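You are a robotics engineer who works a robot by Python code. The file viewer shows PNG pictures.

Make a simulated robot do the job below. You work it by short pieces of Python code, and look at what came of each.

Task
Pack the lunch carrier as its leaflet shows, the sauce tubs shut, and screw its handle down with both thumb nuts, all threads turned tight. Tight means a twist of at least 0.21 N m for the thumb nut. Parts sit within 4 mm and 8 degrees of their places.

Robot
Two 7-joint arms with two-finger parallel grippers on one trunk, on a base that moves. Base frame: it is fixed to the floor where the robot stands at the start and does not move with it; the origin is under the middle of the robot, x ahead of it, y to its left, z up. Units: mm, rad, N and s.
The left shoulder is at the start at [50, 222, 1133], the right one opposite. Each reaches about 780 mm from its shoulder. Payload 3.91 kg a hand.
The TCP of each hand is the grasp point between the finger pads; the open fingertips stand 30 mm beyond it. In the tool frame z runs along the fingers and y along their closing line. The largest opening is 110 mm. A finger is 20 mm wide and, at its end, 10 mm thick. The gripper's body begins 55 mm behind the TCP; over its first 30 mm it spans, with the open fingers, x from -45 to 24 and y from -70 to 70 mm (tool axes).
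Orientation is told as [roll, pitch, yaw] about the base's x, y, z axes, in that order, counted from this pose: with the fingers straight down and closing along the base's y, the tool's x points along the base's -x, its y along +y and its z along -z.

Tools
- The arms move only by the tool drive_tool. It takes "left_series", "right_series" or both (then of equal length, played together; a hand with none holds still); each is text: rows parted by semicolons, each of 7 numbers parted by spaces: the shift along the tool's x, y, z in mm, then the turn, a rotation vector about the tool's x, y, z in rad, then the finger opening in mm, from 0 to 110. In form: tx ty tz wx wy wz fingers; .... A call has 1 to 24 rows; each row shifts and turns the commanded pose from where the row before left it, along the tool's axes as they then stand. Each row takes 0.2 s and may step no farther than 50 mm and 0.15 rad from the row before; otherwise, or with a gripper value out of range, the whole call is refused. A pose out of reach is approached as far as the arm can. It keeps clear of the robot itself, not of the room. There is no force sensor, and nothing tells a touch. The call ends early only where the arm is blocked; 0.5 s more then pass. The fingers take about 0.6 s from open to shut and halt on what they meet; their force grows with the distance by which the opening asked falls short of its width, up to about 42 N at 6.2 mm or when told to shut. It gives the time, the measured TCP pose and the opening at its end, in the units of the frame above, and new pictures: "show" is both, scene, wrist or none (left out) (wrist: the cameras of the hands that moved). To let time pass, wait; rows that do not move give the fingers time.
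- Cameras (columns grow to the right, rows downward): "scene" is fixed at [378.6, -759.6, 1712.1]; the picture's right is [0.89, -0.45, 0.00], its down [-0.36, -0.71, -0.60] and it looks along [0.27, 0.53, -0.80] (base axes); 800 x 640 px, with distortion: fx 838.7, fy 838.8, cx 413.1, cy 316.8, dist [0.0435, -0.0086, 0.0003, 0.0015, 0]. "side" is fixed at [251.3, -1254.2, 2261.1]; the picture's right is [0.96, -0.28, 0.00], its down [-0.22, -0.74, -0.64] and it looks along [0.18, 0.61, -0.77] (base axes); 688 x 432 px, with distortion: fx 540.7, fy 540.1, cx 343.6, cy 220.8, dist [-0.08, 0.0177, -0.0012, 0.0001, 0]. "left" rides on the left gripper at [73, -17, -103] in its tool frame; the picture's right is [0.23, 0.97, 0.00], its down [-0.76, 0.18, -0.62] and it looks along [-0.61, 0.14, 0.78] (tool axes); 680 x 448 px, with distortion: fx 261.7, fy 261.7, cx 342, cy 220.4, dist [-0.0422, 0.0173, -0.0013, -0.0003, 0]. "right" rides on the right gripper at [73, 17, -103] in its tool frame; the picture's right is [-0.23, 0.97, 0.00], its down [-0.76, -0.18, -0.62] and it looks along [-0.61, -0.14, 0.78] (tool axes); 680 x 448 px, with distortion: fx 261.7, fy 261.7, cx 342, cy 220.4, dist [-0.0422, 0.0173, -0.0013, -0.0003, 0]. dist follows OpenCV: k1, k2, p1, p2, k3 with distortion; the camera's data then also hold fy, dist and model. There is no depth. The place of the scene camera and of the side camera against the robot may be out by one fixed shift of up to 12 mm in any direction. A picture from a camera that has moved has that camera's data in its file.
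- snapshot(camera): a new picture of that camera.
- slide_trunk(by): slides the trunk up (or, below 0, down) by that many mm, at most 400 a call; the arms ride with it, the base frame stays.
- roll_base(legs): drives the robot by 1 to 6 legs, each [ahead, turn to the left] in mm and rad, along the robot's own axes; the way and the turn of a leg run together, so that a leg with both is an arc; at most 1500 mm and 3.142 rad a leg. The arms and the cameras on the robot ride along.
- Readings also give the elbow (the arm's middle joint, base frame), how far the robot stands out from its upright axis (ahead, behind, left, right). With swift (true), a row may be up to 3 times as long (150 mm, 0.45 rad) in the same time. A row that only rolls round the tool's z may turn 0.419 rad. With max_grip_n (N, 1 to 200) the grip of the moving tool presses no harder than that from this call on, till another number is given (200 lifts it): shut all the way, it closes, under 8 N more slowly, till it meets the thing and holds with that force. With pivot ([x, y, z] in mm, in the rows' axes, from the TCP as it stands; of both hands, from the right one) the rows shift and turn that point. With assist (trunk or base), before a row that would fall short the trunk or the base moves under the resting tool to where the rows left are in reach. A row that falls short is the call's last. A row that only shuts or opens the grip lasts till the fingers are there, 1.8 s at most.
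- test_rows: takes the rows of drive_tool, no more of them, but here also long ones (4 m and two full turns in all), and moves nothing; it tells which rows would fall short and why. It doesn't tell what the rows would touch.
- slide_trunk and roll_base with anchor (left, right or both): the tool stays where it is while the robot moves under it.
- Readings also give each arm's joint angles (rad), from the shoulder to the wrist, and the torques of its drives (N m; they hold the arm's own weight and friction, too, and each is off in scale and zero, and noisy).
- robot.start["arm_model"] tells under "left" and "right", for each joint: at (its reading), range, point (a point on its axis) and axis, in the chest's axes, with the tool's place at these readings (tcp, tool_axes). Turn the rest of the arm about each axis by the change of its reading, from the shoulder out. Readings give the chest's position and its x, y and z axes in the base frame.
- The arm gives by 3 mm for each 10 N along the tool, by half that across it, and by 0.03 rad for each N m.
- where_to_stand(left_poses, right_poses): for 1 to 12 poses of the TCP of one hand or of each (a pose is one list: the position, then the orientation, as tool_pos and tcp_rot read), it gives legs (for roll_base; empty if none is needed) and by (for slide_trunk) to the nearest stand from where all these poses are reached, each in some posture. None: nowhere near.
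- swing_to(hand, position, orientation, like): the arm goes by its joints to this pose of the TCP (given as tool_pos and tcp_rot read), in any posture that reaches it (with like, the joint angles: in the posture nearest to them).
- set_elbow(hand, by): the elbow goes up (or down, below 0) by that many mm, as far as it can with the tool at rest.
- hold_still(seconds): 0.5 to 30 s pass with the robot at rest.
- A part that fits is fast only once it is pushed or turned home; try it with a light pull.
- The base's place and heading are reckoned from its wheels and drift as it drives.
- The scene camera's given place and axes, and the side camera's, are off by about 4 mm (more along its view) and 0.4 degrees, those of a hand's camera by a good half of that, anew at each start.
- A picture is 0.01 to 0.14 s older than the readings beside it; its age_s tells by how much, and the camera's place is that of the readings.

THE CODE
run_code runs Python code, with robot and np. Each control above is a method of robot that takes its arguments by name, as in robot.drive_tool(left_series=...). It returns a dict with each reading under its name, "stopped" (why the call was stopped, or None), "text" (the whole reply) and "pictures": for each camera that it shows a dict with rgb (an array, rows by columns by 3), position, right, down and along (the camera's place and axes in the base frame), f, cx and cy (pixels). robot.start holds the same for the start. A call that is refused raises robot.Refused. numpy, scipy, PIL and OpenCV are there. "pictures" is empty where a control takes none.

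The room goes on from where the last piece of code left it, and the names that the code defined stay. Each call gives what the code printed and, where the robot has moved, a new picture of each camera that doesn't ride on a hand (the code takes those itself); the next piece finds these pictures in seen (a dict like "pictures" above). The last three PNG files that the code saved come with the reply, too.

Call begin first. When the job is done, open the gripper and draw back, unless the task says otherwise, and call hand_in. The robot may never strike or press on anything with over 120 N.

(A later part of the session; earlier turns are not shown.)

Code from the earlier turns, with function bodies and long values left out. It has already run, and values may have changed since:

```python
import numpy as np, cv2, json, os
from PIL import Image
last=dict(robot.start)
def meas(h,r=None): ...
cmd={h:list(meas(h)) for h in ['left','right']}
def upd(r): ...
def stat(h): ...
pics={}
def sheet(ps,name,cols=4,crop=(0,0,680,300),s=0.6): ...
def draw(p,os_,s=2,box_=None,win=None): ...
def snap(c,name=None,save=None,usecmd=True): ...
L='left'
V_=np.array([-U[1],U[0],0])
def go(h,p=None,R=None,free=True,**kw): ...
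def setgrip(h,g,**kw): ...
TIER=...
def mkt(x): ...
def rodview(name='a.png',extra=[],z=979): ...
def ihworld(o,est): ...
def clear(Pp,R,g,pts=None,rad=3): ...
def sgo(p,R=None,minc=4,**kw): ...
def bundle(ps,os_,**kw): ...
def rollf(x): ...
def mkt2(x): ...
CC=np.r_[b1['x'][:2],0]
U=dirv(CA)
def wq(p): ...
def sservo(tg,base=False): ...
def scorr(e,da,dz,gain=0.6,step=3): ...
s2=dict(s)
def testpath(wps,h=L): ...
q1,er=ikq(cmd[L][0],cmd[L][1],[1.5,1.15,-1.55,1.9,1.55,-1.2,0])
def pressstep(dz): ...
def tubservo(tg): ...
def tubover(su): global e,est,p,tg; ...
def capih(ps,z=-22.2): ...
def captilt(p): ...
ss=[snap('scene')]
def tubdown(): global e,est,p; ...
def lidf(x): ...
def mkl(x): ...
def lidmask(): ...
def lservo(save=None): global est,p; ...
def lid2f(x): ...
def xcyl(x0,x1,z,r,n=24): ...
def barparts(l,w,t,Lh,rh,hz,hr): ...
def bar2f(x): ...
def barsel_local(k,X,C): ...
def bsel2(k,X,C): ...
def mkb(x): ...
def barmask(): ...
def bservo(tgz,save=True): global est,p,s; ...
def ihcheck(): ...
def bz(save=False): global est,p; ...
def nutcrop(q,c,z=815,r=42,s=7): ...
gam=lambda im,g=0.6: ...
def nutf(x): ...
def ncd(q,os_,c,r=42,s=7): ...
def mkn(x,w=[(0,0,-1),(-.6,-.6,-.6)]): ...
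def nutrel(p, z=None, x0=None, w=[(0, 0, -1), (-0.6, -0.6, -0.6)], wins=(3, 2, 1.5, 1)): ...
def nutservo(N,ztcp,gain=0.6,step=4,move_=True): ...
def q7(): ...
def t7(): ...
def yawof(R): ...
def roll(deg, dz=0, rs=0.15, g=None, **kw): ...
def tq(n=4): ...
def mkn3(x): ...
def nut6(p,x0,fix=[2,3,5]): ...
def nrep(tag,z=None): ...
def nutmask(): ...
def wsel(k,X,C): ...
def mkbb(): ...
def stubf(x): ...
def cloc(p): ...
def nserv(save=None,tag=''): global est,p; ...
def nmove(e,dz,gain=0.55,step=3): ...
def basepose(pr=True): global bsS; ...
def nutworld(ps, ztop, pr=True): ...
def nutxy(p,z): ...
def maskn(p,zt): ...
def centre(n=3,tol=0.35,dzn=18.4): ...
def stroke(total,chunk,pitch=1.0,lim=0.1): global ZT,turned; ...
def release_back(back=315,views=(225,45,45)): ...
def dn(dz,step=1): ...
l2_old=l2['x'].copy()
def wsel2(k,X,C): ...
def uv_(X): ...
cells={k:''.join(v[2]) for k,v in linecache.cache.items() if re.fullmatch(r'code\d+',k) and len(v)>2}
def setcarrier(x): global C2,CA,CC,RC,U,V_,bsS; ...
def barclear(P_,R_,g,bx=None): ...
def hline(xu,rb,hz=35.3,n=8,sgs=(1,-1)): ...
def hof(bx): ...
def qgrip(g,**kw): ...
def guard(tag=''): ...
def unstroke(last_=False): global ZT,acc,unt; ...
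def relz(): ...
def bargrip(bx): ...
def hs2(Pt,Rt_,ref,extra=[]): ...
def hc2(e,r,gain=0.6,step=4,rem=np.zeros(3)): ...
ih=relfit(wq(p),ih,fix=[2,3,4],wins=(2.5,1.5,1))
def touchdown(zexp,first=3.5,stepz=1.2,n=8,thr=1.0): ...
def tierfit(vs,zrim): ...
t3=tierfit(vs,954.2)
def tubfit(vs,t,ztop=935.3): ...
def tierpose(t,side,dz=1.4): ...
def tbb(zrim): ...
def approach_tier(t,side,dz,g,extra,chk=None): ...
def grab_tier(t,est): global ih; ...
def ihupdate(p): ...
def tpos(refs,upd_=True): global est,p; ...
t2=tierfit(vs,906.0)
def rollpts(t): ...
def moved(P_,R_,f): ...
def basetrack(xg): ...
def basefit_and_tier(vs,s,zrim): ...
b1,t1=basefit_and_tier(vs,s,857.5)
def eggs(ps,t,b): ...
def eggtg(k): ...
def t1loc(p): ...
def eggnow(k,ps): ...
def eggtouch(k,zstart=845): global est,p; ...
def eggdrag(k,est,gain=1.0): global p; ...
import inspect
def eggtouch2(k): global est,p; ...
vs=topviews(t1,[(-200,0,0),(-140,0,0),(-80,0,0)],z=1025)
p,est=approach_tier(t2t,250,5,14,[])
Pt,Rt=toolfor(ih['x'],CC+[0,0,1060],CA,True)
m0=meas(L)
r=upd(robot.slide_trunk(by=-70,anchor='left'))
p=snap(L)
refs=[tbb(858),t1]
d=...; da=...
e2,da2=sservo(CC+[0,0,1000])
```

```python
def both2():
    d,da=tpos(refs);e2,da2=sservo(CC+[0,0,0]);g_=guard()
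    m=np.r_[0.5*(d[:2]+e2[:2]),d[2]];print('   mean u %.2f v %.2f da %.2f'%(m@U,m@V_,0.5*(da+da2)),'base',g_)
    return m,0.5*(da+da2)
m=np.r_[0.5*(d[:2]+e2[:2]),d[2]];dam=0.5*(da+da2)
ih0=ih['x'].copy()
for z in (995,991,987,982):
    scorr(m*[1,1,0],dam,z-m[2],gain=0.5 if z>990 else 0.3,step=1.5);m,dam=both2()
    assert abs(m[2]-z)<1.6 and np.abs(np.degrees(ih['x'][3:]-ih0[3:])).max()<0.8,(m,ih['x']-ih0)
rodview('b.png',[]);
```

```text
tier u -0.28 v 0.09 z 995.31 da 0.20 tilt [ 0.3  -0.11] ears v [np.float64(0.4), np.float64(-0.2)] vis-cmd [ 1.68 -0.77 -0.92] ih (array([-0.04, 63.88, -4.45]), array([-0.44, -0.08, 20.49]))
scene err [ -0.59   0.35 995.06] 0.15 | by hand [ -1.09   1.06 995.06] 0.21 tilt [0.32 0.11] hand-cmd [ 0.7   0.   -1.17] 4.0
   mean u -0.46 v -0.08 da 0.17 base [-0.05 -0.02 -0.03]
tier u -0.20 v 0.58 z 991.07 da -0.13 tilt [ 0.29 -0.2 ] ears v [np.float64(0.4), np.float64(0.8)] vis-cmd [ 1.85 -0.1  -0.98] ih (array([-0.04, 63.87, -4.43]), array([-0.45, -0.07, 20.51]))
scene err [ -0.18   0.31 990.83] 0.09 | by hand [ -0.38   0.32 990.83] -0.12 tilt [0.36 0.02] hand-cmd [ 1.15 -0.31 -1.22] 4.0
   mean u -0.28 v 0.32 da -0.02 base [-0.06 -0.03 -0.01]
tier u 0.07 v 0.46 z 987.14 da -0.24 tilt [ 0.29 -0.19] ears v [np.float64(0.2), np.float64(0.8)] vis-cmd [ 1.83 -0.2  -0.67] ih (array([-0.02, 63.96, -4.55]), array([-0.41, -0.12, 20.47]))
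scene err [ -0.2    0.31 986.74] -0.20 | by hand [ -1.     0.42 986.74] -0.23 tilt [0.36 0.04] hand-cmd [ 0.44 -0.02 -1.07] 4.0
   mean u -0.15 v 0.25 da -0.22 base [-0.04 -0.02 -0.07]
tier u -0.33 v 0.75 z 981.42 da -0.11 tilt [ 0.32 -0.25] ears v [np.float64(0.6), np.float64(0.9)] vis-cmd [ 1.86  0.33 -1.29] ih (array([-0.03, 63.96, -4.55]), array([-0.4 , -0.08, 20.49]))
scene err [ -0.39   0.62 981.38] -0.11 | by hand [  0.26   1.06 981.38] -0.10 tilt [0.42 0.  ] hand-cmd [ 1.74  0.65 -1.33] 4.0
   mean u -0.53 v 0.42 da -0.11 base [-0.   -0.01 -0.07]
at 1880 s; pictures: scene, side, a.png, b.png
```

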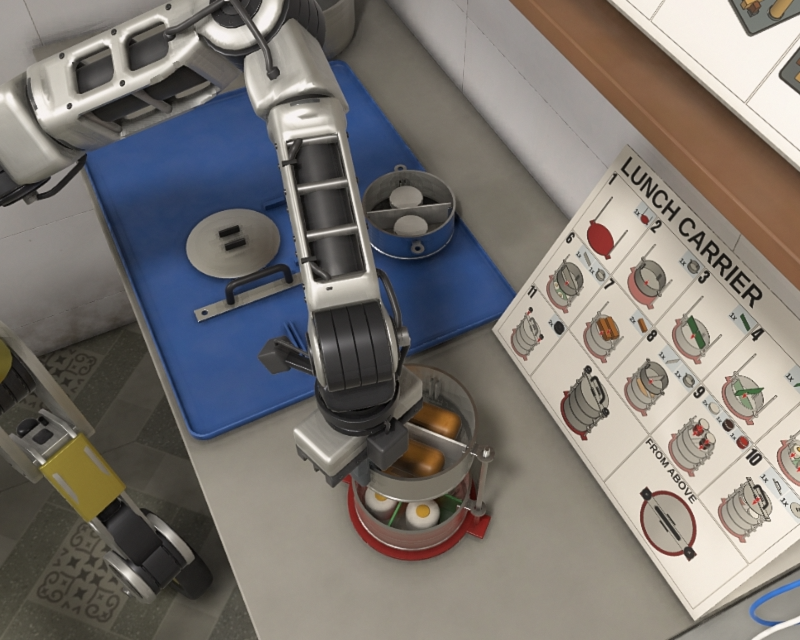

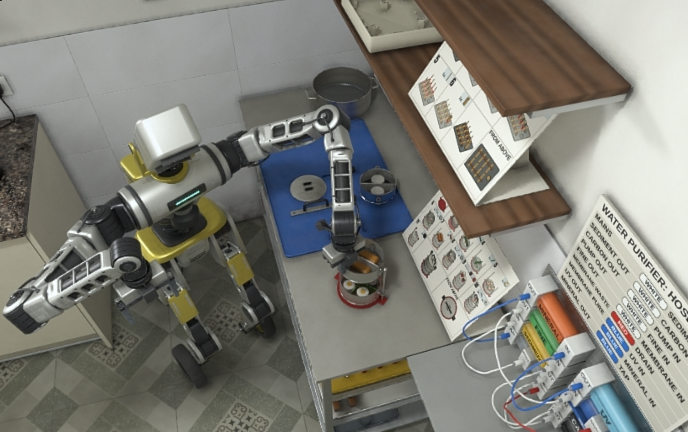

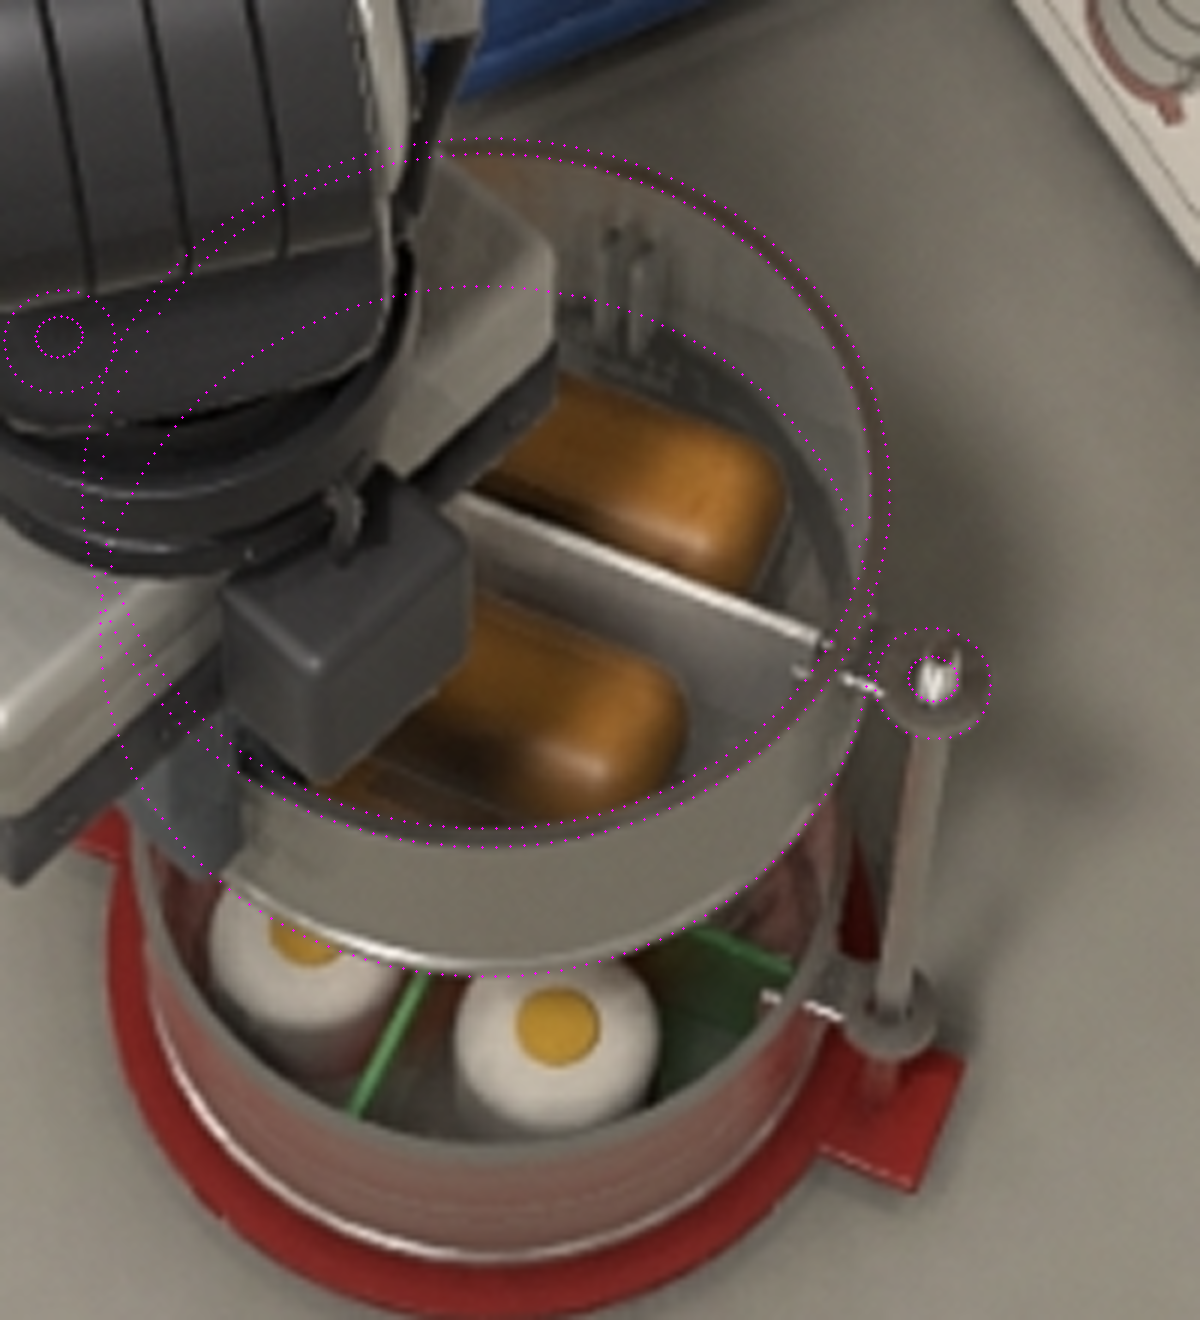

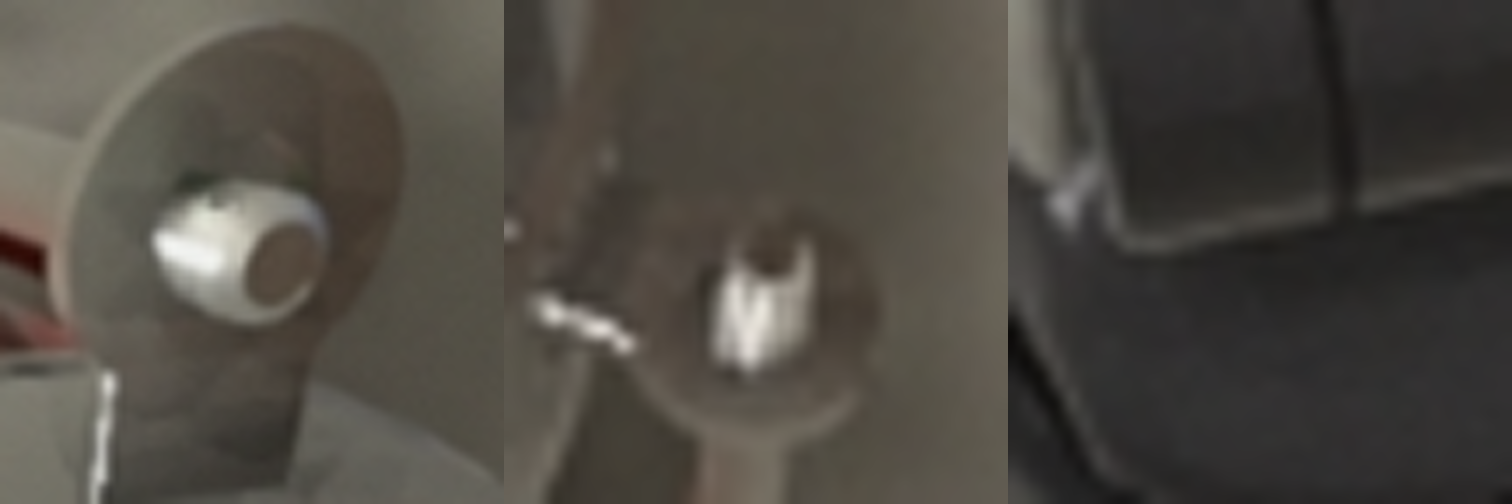

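```python
print(clear(cmd[L][0]-[0,0,78],cmd[L][1],14))
for z in (968,952,936,922,913):
    scorr(m*[1,1,0],dam,z-m[2],gain=0.3,step=3);m,dam=both2()
    assert abs(m[2]-z)<1.8 and np.abs(np.degrees(ih['x'][3:]-ih0[3:])).max()<1.0,(m,ih['x']-ih0)
stat(L)
```

```text
('cam', np.float64(39.0))
tier u -0.00 v 0.42 z 968.31 da -0.08 tilt [ 0.28 -0.27] ears v [np.float64(0.4), np.float64(0.6)] vis-cmd [ 1.81  0.1  -1.01] ih (array([-0.02, 63.94, -4.55]), array([-0.39, -0.06, 20.54]))
scene err [ -0.29   0.03 968.16] -0.67 | by hand [ -0.33  -0.11 968.16] -0.07 tilt [ 0.4  -0.04] hand-cmd [ 1.15 -0.28 -1.18] 4.0
   mean u -0.11 v 0.10 da -0.37 base [ 0.    0.01 -0.19]
tier u -0.19 v 0.52 z 952.37 da -0.08 tilt [ 0.4  -0.22] ears v [np.float64(0.4), np.float64(0.7)] vis-cmd [ 1.78  0.49 -0.64] ih (array([-0.04, 63.89, -4.48]), array([-0.42, -0.03, 20.56]))
scene err [ -0.39   0.26 952.42] -0.20 | by hand [ -0.12  -0.1  952.42] -0.06 tilt [0.45 0.08] hand-cmd [ 1.39 -0.11 -0.6 ] 4.0
   mean u -0.32 v 0.19 da -0.14 base [ 0.01  0.   -0.17]
tier u -0.30 v 0.66 z 936.12 da -0.16 tilt [ 0.41 -0.24] ears v [np.float64(0.5), np.float64(0.9)] vis-cmd [ 1.85  0.93 -0.68] ih (array([-0.07, 63.79, -4.38]), array([-0.46,  0.01, 20.58]))
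scene err [  0.16   0.99 935.26] 2.14 | by hand [ -0.07   0.36 935.26] -0.15 tilt [0.46 0.05] hand-cmd [ 1.47  0.63 -1.57] 4.0
   mean u -0.48 v 0.71 da 0.99 base [ 0.    0.01 -0.18]
tier u -0.50 v 0.13 z 921.96 da -0.10 tilt [ 0.4  -0.23] ears v [np.float64(0.0), np.float64(0.3)] vis-cmd [ 1.58  0.62 -0.83] ih (array([-0.05, 63.73, -4.3 ]), array([-0.49,  0.02, 20.54]))
scene err [ -0.34   0.68 921.34] -0.26 | by hand [ -0.76  -0.16 921.34] -0.08 tilt [0.44 0.06] hand-cmd [ 1.05 -0.03 -1.46] 4.0
   mean u -0.62 v 0.14 da -0.18 base [-0.04  0.04 -0.16]
tier u -0.51 v 0.51 z 913.61 da -0.04 tilt [ 0.39 -0.23] ears v [np.float64(0.5), np.float64(0.6)] vis-cmd [ 1.83  1.05 -0.31] ih (array([-0.08, 63.69, -4.23]), array([-0.5 ,  0.02, 20.58]))
scene err [ -0.21   0.69 913.13] 2.10 | by hand [ -0.13   0.44 913.13] -0.02 tilt [0.44 0.05] hand-cmd [ 1.63  0.76 -0.8 ] 4.0
   mean u -0.59 v 0.39 da 1.03 base [-0.06  0.04 -0.14]
left t=1887 pos [ 505.7 -413.   915.9] rpy [  0.57   0.4  -71.51] gap 4.0 err [ 2.41  1.42 -1.6 ] rerr [ 0.38  0.01 -0.02] q [-1.09  2.47  0.67  1.65  1.96 -1.01  0.59]
at 1887 s; pictures: scene, side, a.png
```

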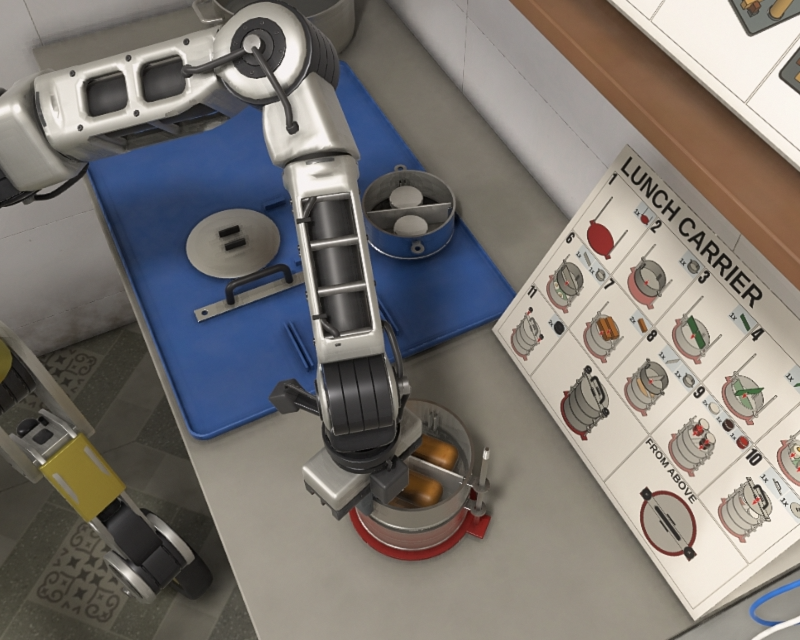

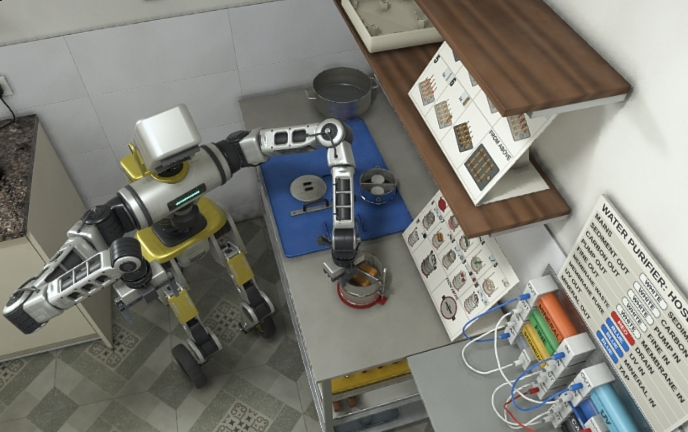

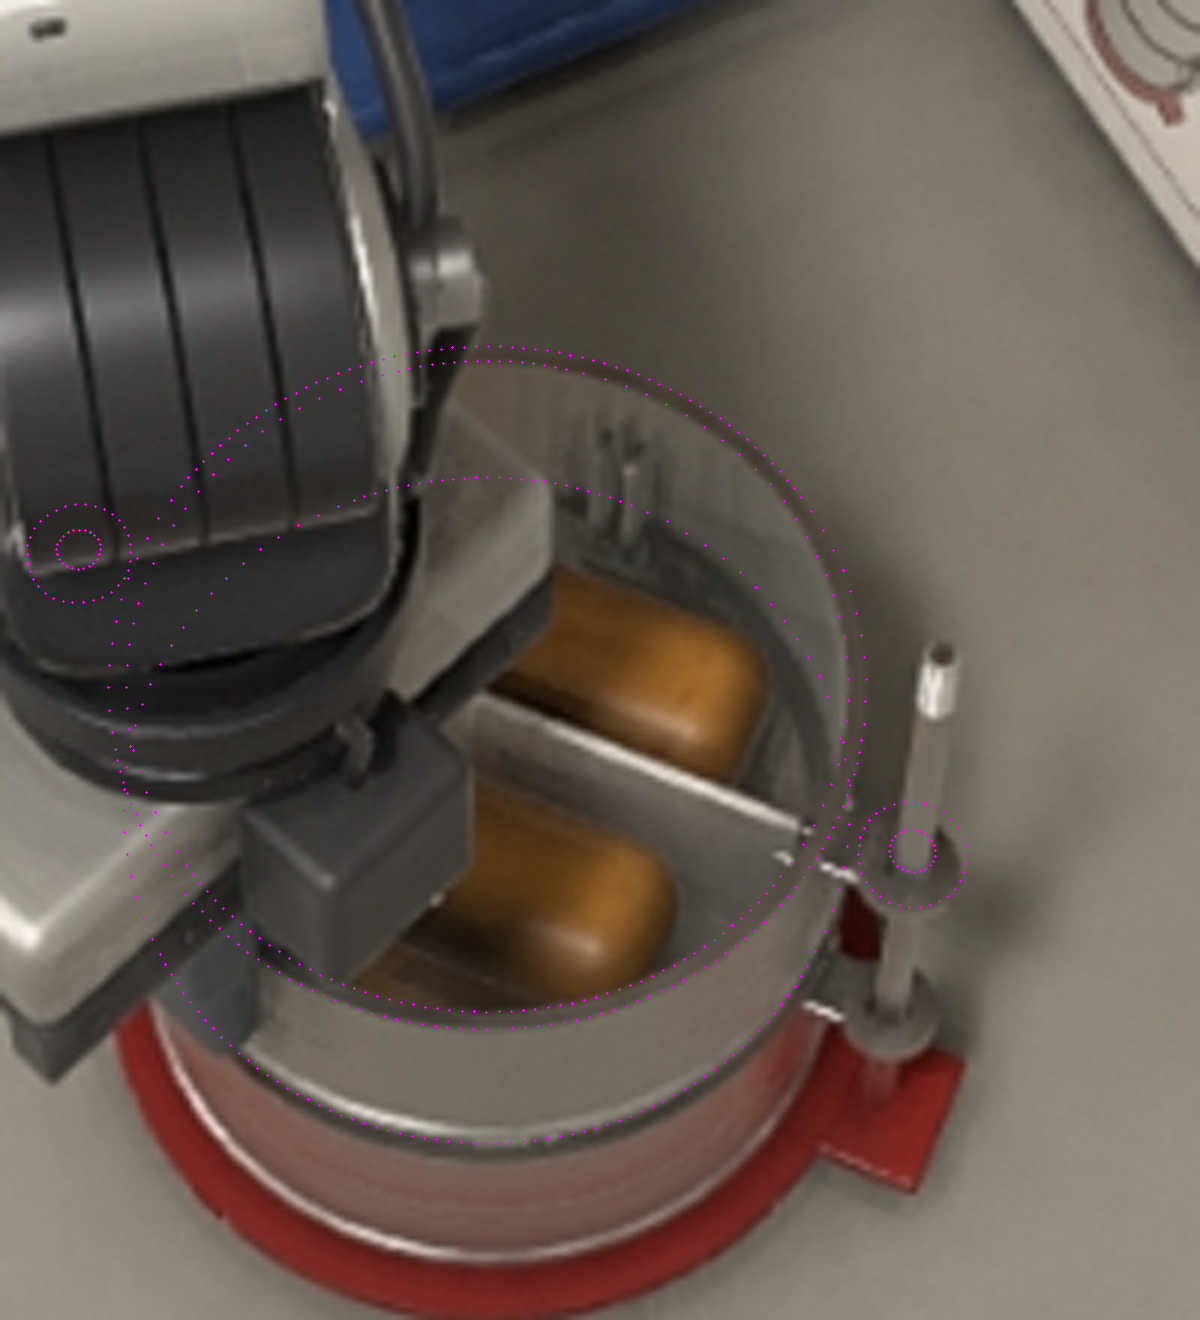

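```python
off1=np.r_[t1['x'][:2]-CC[:2],0]
d,da=tpos(refs)
scorr((d-off1)*[1,1,0],0,910-d[2],gain=0.6,step=1.5);d,da=tpos(refs)
lag0=est[0][2]-cmd[L][0][2]
for i in range(7):
    scorr((d-off1)*[1,1,0],0,-1.3,gain=0.3*(d[2]>908.5),step=1.3);d,da=tpos(refs);lag=est[0][2]-cmd[L][0][2]-lag0;print('   lag %.2f'%lag,guard())
    if lag>1.1: break
stat(L)
```

```text
tier u -0.51 v 0.50 z 913.59 da -0.04 tilt [ 0.39 -0.23] ears v [np.float64(0.5), np.float64(0.6)] vis-cmd [ 1.82  1.04 -0.33] ih (array([-0.09, 63.68, -4.23]), array([-0.5 ,  0.02, 20.57]))
tier u -0.35 v 0.51 z 909.34 da -0.12 tilt [ 0.44 -0.15] ears v [np.float64(0.4), np.float64(0.7)] vis-cmd [ 1.83  1.42 -0.94] ih (array([-0.08, 63.64, -4.19]), array([-0.52,  0.04, 20.56]))
tier u 0.15 v 0.62 z 908.41 da -0.05 tilt [ 0.38 -0.14] ears v [np.float64(0.6), np.float64(0.7)] vis-cmd [ 2.17  1.19 -0.58] ih (array([-0.07, 63.68, -4.22]), array([-0.53,  0.01, 20.56]))
   lag 0.36 [-0.08  0.07 -0.15]
tier u 0.67 v 0.64 z 907.66 da -0.06 tilt [ 0.31 -0.19] ears v [np.float64(0.6), np.float64(0.8)] vis-cmd [2.41 0.81 0.09] ih (array([-0.06, 63.77, -4.35]), array([-0.47,  0.01, 20.58]))
   lag 1.03 [-0.11  0.05 -0.17]
tier u 0.40 v 0.22 z 908.11 da -0.14 tilt [ 0.11 -0.24] ears v [np.float64(0.1), np.float64(0.4)] vis-cmd [1.9  0.82 1.67] ih (array([-0.07, 63.76, -4.32]), array([-0.48,  0.  , 20.57]))
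   lag 2.61 [-0.11  0.04 -0.15]
left t=1889 pos [ 505.4 -413.1  911.5] rpy [  0.57   0.   -71.62] gap 4.0 err [1.95 1.88 1.48] rerr [-0.   -0.11 -0.14] q [-1.1   2.48  0.67  1.65  1.95 -0.99  0.6 ]
at 1889 s; pictures: scene, side
```

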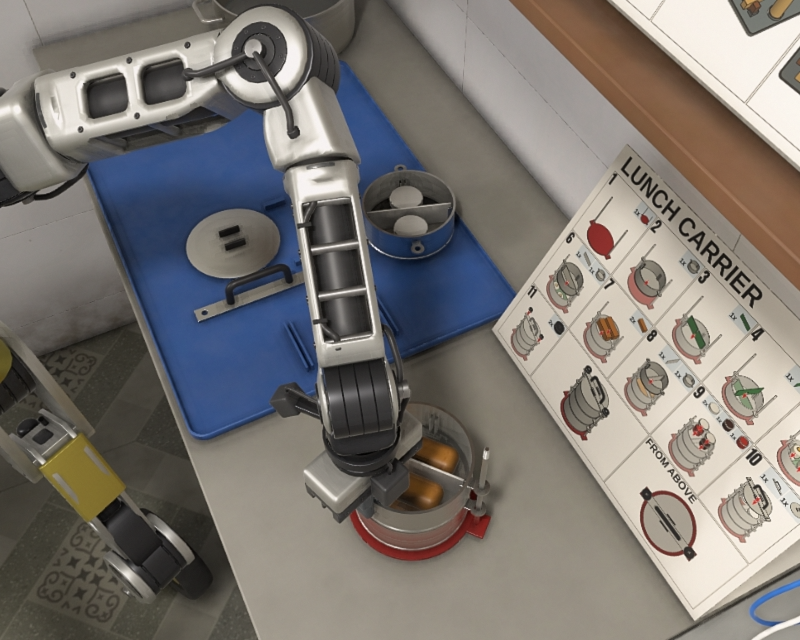

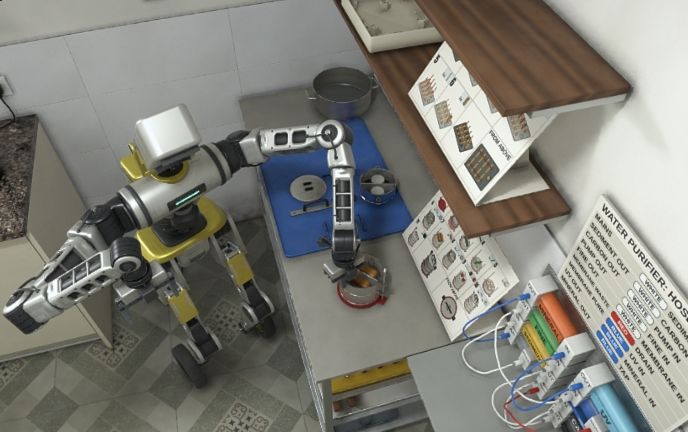

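```python
dn(-2.0,step=1);d,da=tpos(refs)
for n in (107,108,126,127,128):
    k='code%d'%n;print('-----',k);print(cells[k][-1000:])
s=snap('scene');Image.fromarray(cv2.resize(s['rgb'][390:580,330:510],None,fx=6,fy=6,interpolation=cv2.INTER_CUBIC)).save('a.png')
Image.fromarray(draw(p,[t1,ihworld(ih,est)],s=4,box_=(300,0,640,320))).save('b.png')
```

```text
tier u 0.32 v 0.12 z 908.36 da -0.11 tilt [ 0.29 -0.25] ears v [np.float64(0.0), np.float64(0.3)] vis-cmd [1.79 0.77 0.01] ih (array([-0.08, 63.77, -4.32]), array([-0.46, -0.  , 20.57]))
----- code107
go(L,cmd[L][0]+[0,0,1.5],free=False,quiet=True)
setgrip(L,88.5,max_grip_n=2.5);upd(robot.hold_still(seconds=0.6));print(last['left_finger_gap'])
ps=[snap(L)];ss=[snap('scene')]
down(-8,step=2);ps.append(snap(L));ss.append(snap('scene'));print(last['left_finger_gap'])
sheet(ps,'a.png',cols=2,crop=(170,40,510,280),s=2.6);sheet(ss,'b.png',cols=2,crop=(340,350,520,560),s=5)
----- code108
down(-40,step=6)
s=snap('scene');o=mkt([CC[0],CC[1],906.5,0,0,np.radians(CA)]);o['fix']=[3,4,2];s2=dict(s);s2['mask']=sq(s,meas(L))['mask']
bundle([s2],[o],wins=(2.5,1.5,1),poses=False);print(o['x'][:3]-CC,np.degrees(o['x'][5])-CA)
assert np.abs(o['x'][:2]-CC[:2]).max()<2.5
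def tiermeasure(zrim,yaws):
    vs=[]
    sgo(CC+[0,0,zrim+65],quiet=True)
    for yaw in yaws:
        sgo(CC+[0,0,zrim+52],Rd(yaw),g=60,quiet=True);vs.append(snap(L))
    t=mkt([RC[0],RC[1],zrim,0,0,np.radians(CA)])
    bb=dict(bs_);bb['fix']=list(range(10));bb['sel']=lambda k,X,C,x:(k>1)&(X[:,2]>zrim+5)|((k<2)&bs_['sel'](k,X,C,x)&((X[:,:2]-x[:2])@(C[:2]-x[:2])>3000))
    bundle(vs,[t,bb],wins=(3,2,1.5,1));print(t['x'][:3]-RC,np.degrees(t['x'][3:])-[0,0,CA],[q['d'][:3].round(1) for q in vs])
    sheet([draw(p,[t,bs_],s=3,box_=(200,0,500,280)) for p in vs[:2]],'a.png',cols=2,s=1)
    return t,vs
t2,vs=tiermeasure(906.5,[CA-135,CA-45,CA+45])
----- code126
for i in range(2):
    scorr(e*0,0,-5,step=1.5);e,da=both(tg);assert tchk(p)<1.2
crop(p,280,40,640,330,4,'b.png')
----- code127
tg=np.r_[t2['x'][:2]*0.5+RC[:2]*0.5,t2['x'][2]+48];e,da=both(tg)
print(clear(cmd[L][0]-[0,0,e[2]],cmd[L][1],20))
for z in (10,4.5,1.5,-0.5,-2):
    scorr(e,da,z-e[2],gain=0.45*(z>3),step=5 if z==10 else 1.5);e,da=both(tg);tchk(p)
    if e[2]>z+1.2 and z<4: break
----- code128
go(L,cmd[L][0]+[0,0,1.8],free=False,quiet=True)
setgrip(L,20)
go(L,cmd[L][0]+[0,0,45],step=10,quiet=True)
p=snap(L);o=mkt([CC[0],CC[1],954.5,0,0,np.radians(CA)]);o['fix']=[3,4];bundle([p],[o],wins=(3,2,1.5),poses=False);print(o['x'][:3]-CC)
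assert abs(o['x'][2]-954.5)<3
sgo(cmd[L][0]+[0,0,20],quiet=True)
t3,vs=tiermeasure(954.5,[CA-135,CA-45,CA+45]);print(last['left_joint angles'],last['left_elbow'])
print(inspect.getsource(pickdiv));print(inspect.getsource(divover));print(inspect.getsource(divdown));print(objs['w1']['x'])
at 1890 s; pictures: scene, side, a.png, b.png
```

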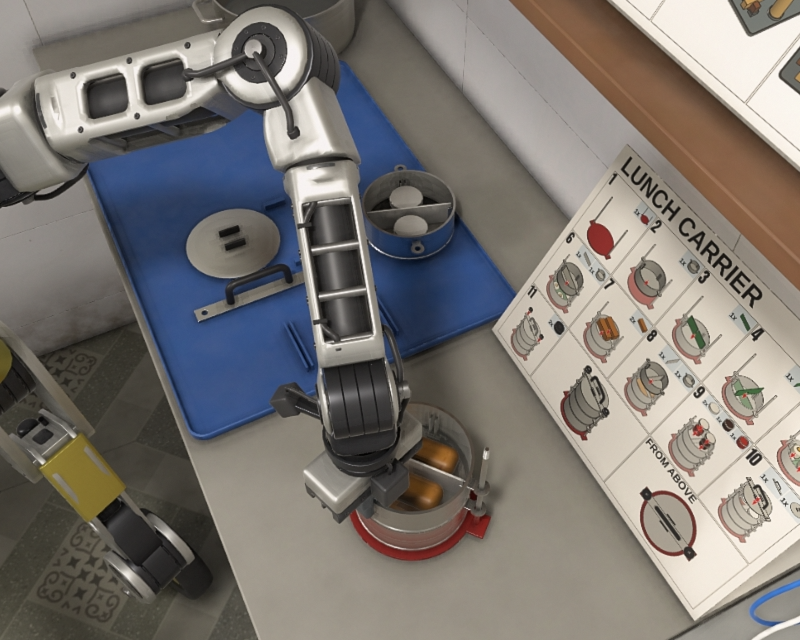

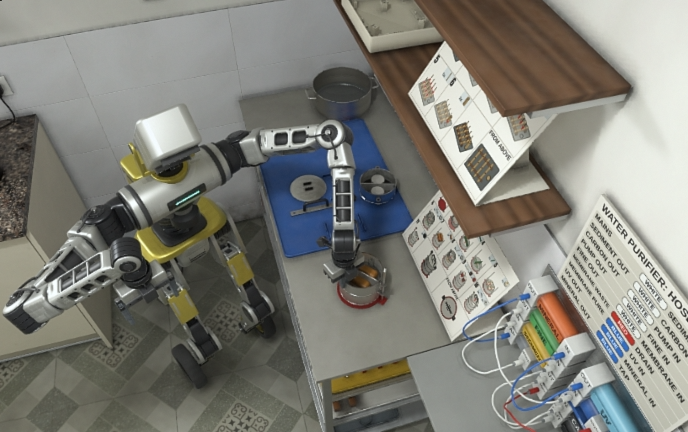

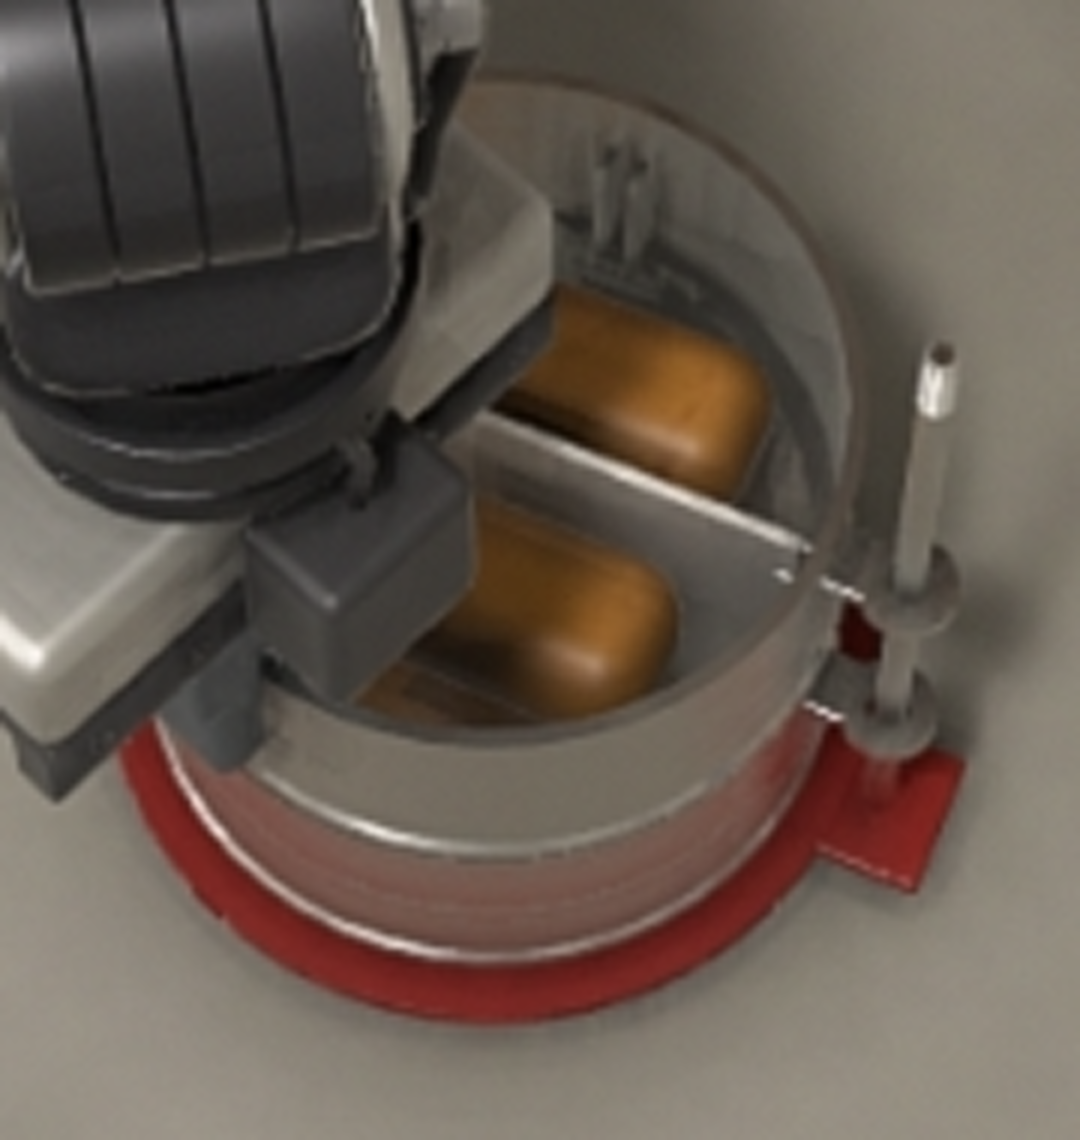

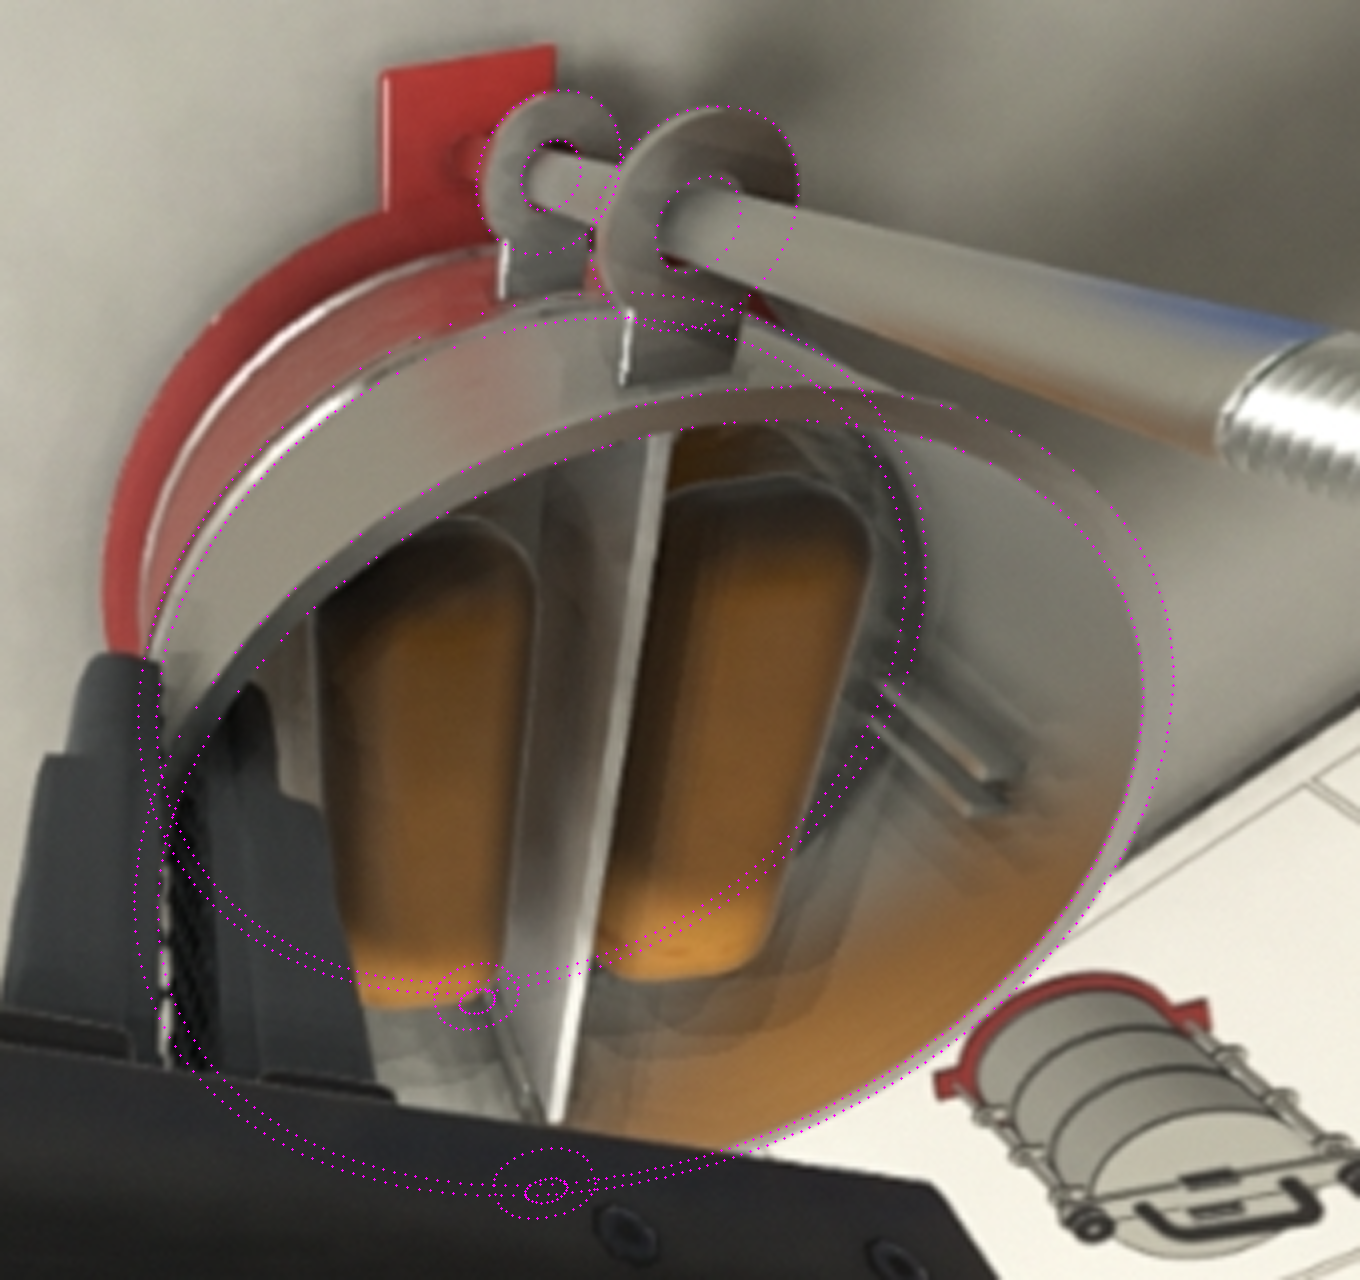

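```python
print([(k,v['rgb'].shape[0]) for k,v in pics.items() if v['rgb'].shape[0]==640])
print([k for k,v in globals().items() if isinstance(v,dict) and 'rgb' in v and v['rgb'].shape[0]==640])
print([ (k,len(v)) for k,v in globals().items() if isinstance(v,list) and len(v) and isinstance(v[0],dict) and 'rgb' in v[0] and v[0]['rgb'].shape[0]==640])
print(t2['x'],t3['x'], l2_old)
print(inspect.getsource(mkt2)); print([ (type(a),np.shape(a)) for a in TIER])
```

```text
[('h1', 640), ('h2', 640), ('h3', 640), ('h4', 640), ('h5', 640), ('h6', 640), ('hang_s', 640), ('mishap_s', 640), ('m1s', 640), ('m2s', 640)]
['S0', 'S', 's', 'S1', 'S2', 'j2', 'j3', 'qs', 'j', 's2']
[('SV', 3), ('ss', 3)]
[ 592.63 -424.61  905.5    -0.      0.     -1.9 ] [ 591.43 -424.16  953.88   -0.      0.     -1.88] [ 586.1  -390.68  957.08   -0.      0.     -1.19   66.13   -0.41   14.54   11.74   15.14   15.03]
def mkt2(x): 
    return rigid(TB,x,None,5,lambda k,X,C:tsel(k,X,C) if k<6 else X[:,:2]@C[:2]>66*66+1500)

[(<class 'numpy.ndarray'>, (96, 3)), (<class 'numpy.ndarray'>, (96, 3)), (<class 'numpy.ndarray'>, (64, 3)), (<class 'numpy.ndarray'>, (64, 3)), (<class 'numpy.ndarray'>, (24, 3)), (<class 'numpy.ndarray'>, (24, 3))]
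at 1890 s; pictures: none, as the robot has not moved
```

```python
ims=[cv2.resize(q['rgb'][470:570,330:500],None,fx=5.5,fy=5.5,interpolation=cv2.INTER_CUBIC) for q in (s,pics['mishap_s'],pics['h6'],ss[-1],pics['hang_s'],s2)]
sheet(ims,'a.png',cols=2,s=1)
```

```text
at 1890 s; pictures: a.png
```

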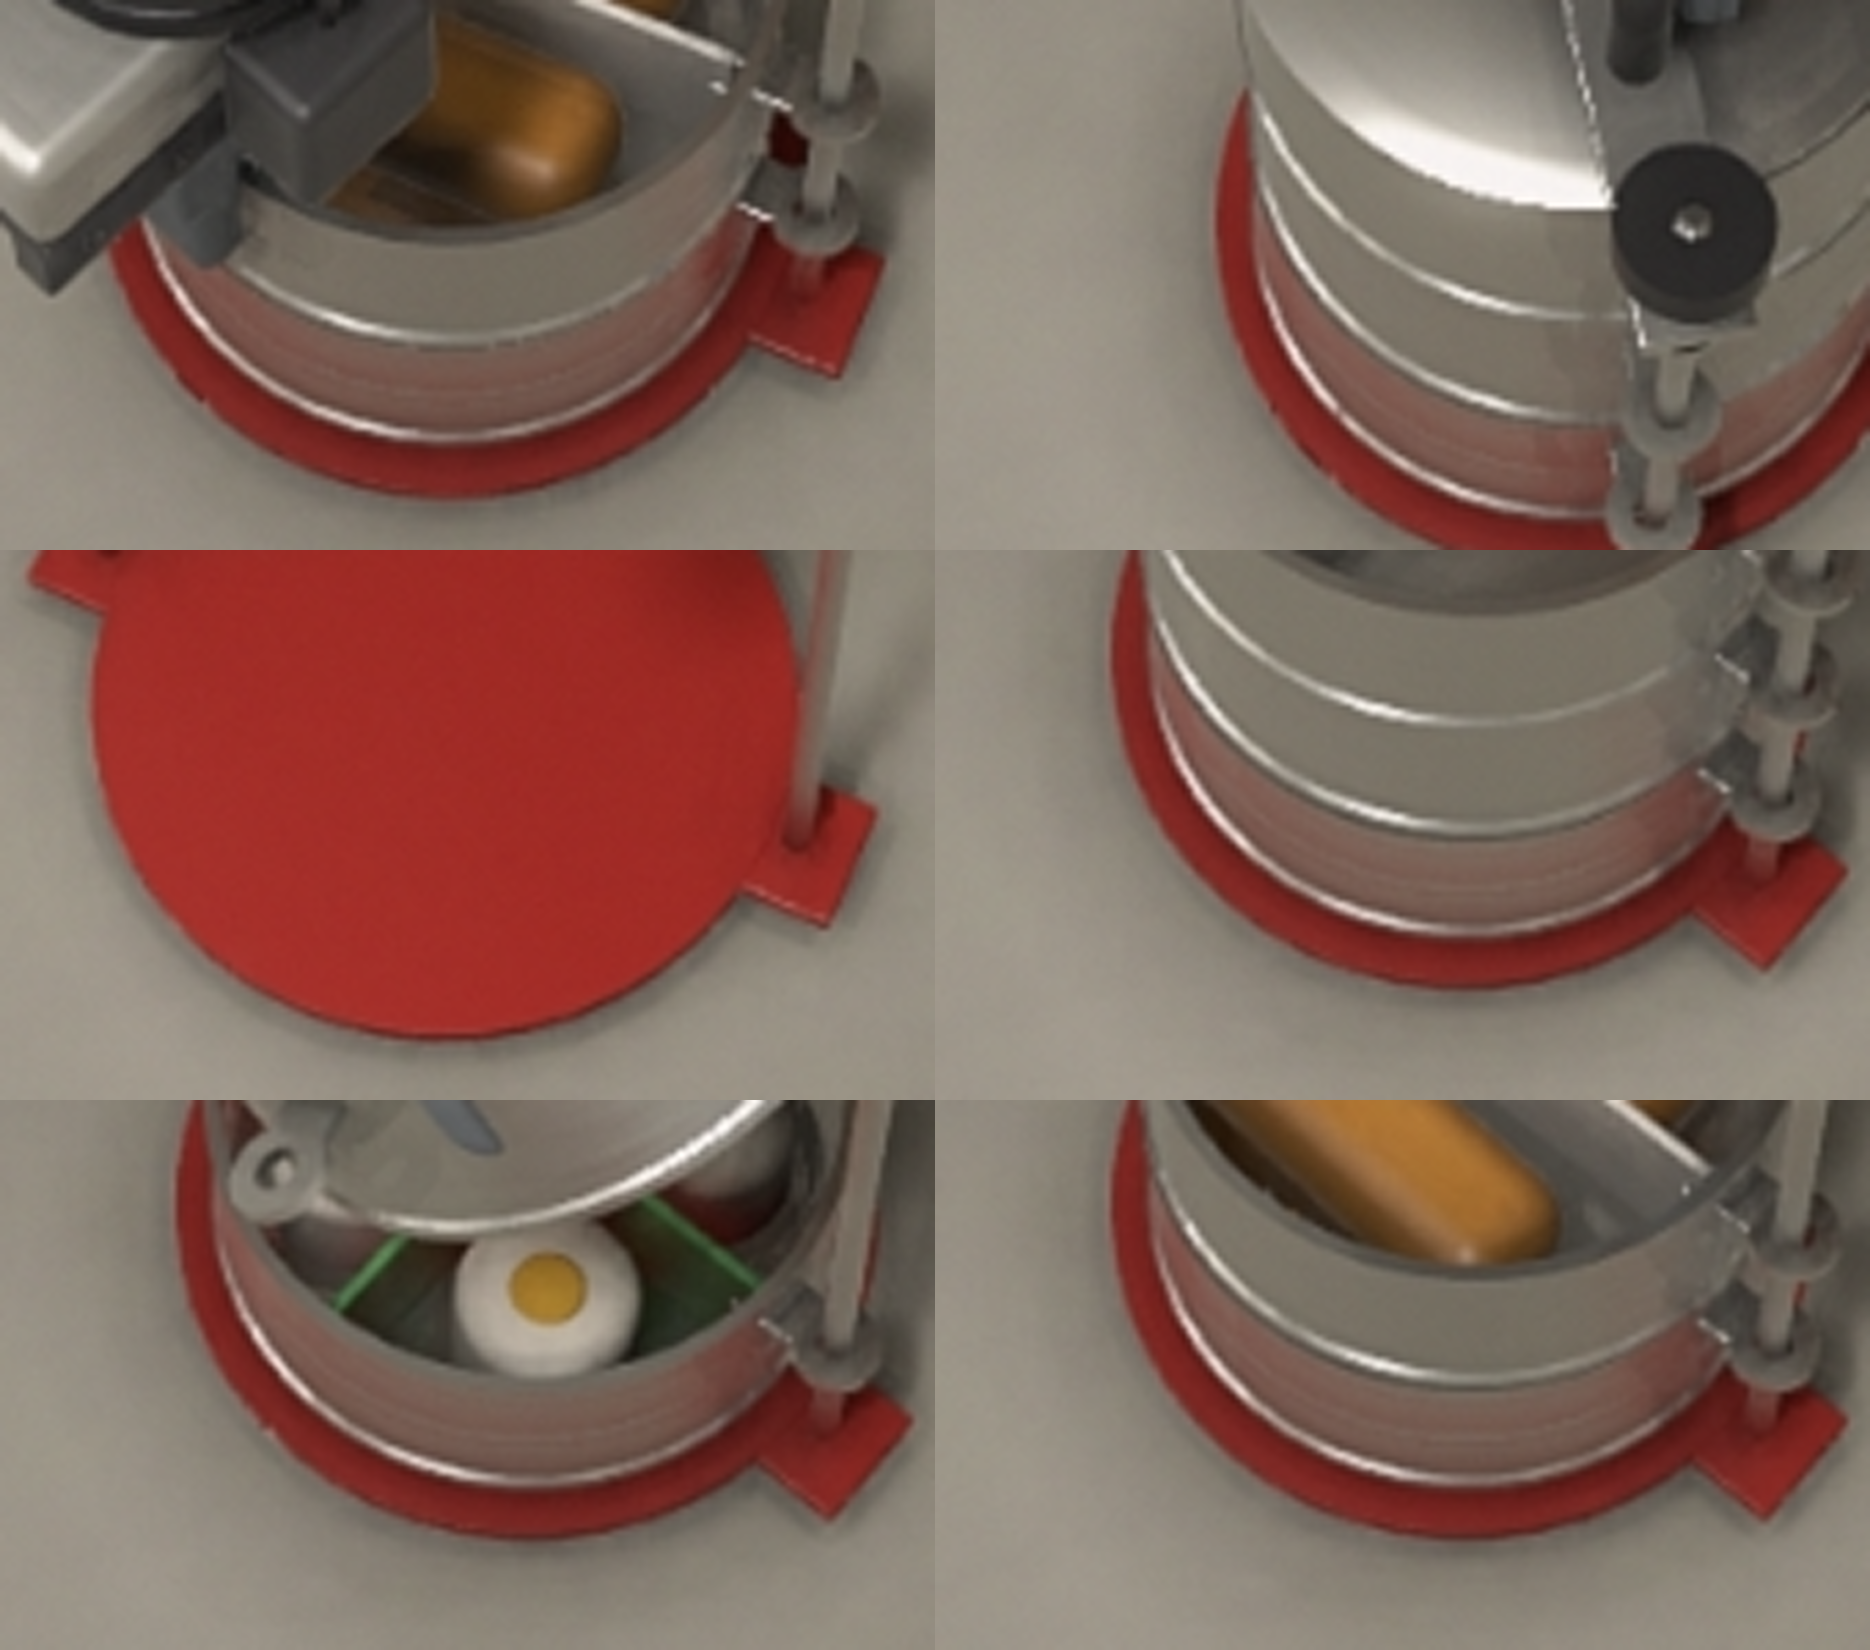

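```python
def tq_(): 
    import io,contextlib
    with contextlib.redirect_stdout(io.StringIO()): d,da=tpos(refs)
    return d,da
dn(2.0,step=1);Pc=cmd[L][0].copy()
d,da=tq_();print('start',np.round([d@U,d@V_,d[2]],2))
for du,dv in [(-0.9,0),(-0.7,-0.7),(0,-1),(0.7,-0.7),(0.9,0),(0.7,0.7),(0,1),(-0.7,0.7),(0,0)]:
    go(L,Pc+du*U+dv*V_,free=False,quiet=True,step=0.5);d,da=tq_()
    print((du,dv),np.round([d@U,d@V_,d[2]],2),'lag %.2f'%(est[0][2]-cmd[L][0][2]-lag0),'meas z %.1f'%meas(L)[0][2],np.degrees(ih['x'][3:5]))
    if d[2]<906.9: break
print(guard())
```

```text
start [  0.03   0.11 907.8 ]
(-0.9, 0) [  0.01   0.18 907.67] lag 2.32 meas z 911.5 [-0.48 -0.03]
(-0.7, -0.7) [ -0.13   0.12 907.58] lag 2.17 meas z 911.4 [-0.49 -0.03]
(0, -1) [ -0.13   0.08 907.86] lag 2.41 meas z 911.5 [-0.5  -0.03]
(0.7, -0.7) [  0.23  -0.08 907.88] lag 2.56 meas z 911.5 [-0.41  0.  ]
(0.9, 0) [  0.5   -0.06 907.76] lag 2.56 meas z 911.5 [-0.41 -0.  ]
(0.7, 0.7) [  0.59   0.17 907.63] lag 2.62 meas z 911.4 [-0.4  -0.02]
(0, 1) [  0.64   0.19 907.51] lag 2.50 meas z 911.5 [-0.41 -0.02]
(-0.7, 0.7) [  0.34   0.32 907.76] lag 2.60 meas z 911.5 [-0.49 -0.01]
(0, 0) [  0.31   0.5  907.43] lag 2.32 meas z 911.5 [-0.47 -0.01]
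[-0.08  0.02 -0.18]
at 1895 s; pictures: scene, side
```

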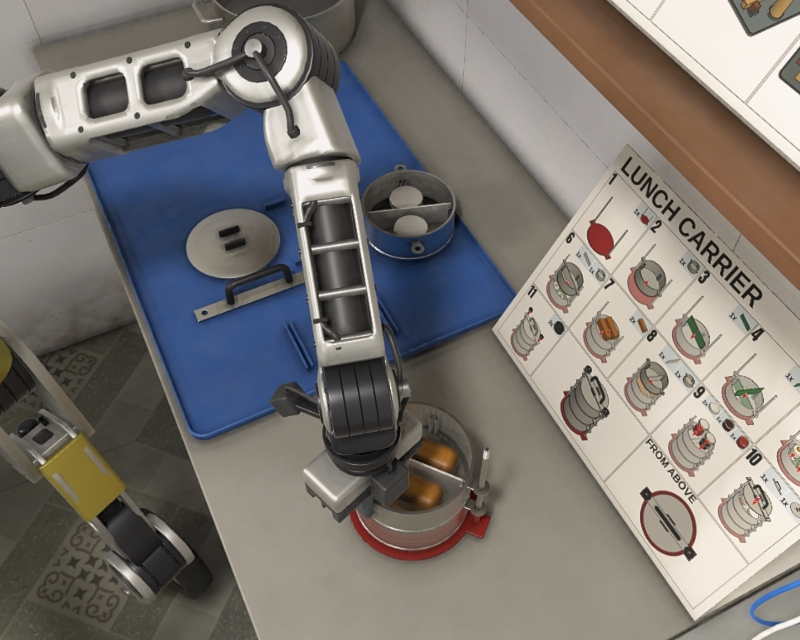

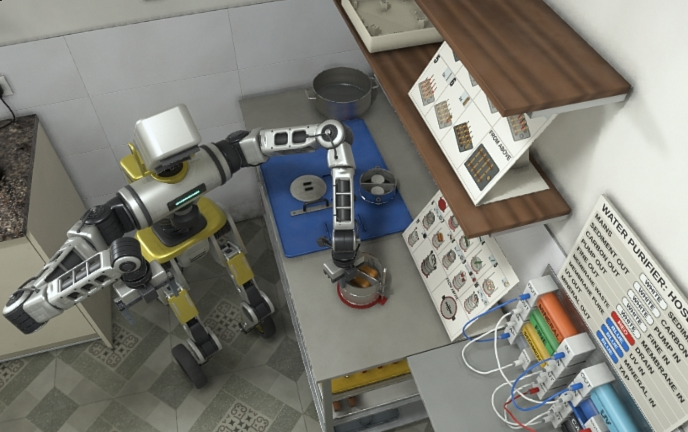

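```python
dn(-1.8,step=1)
setgrip(L,7);setgrip(L,13);p=snap(L)
o=mkt(ih['x'].copy());bundle([wq(p)],[o],wins=(3,2,1.5,1),poses=False,verbose=False);print('in hand after release',o['x'][:3],np.degrees(o['x'][3:]),meas(L)[0])
dn(-15,step=3);dn(-30,step=8);print(guard())
sgo([cmd[L][0][0],cmd[L][0][1],1040],quiet=True,step=15)
print(q1 if 'q1' in globals() else None)
Image.fromarray(draw(wq(p),[o],s=4,box_=(300,0,640,320))).save('b.png')
```

```text
gap 7.8 
gap 12.6 
in hand after release [ 0.2  64.05 -5.17] [-0.66 -0.2  20.29] [ 505.3 -412.9  911.4]
[ 0.03  0.   -0.18]
[ 1.5   1.96 -1.41  1.98  1.63 -1.65 -0.39]
at 1901 s; pictures: scene, side, b.png
```

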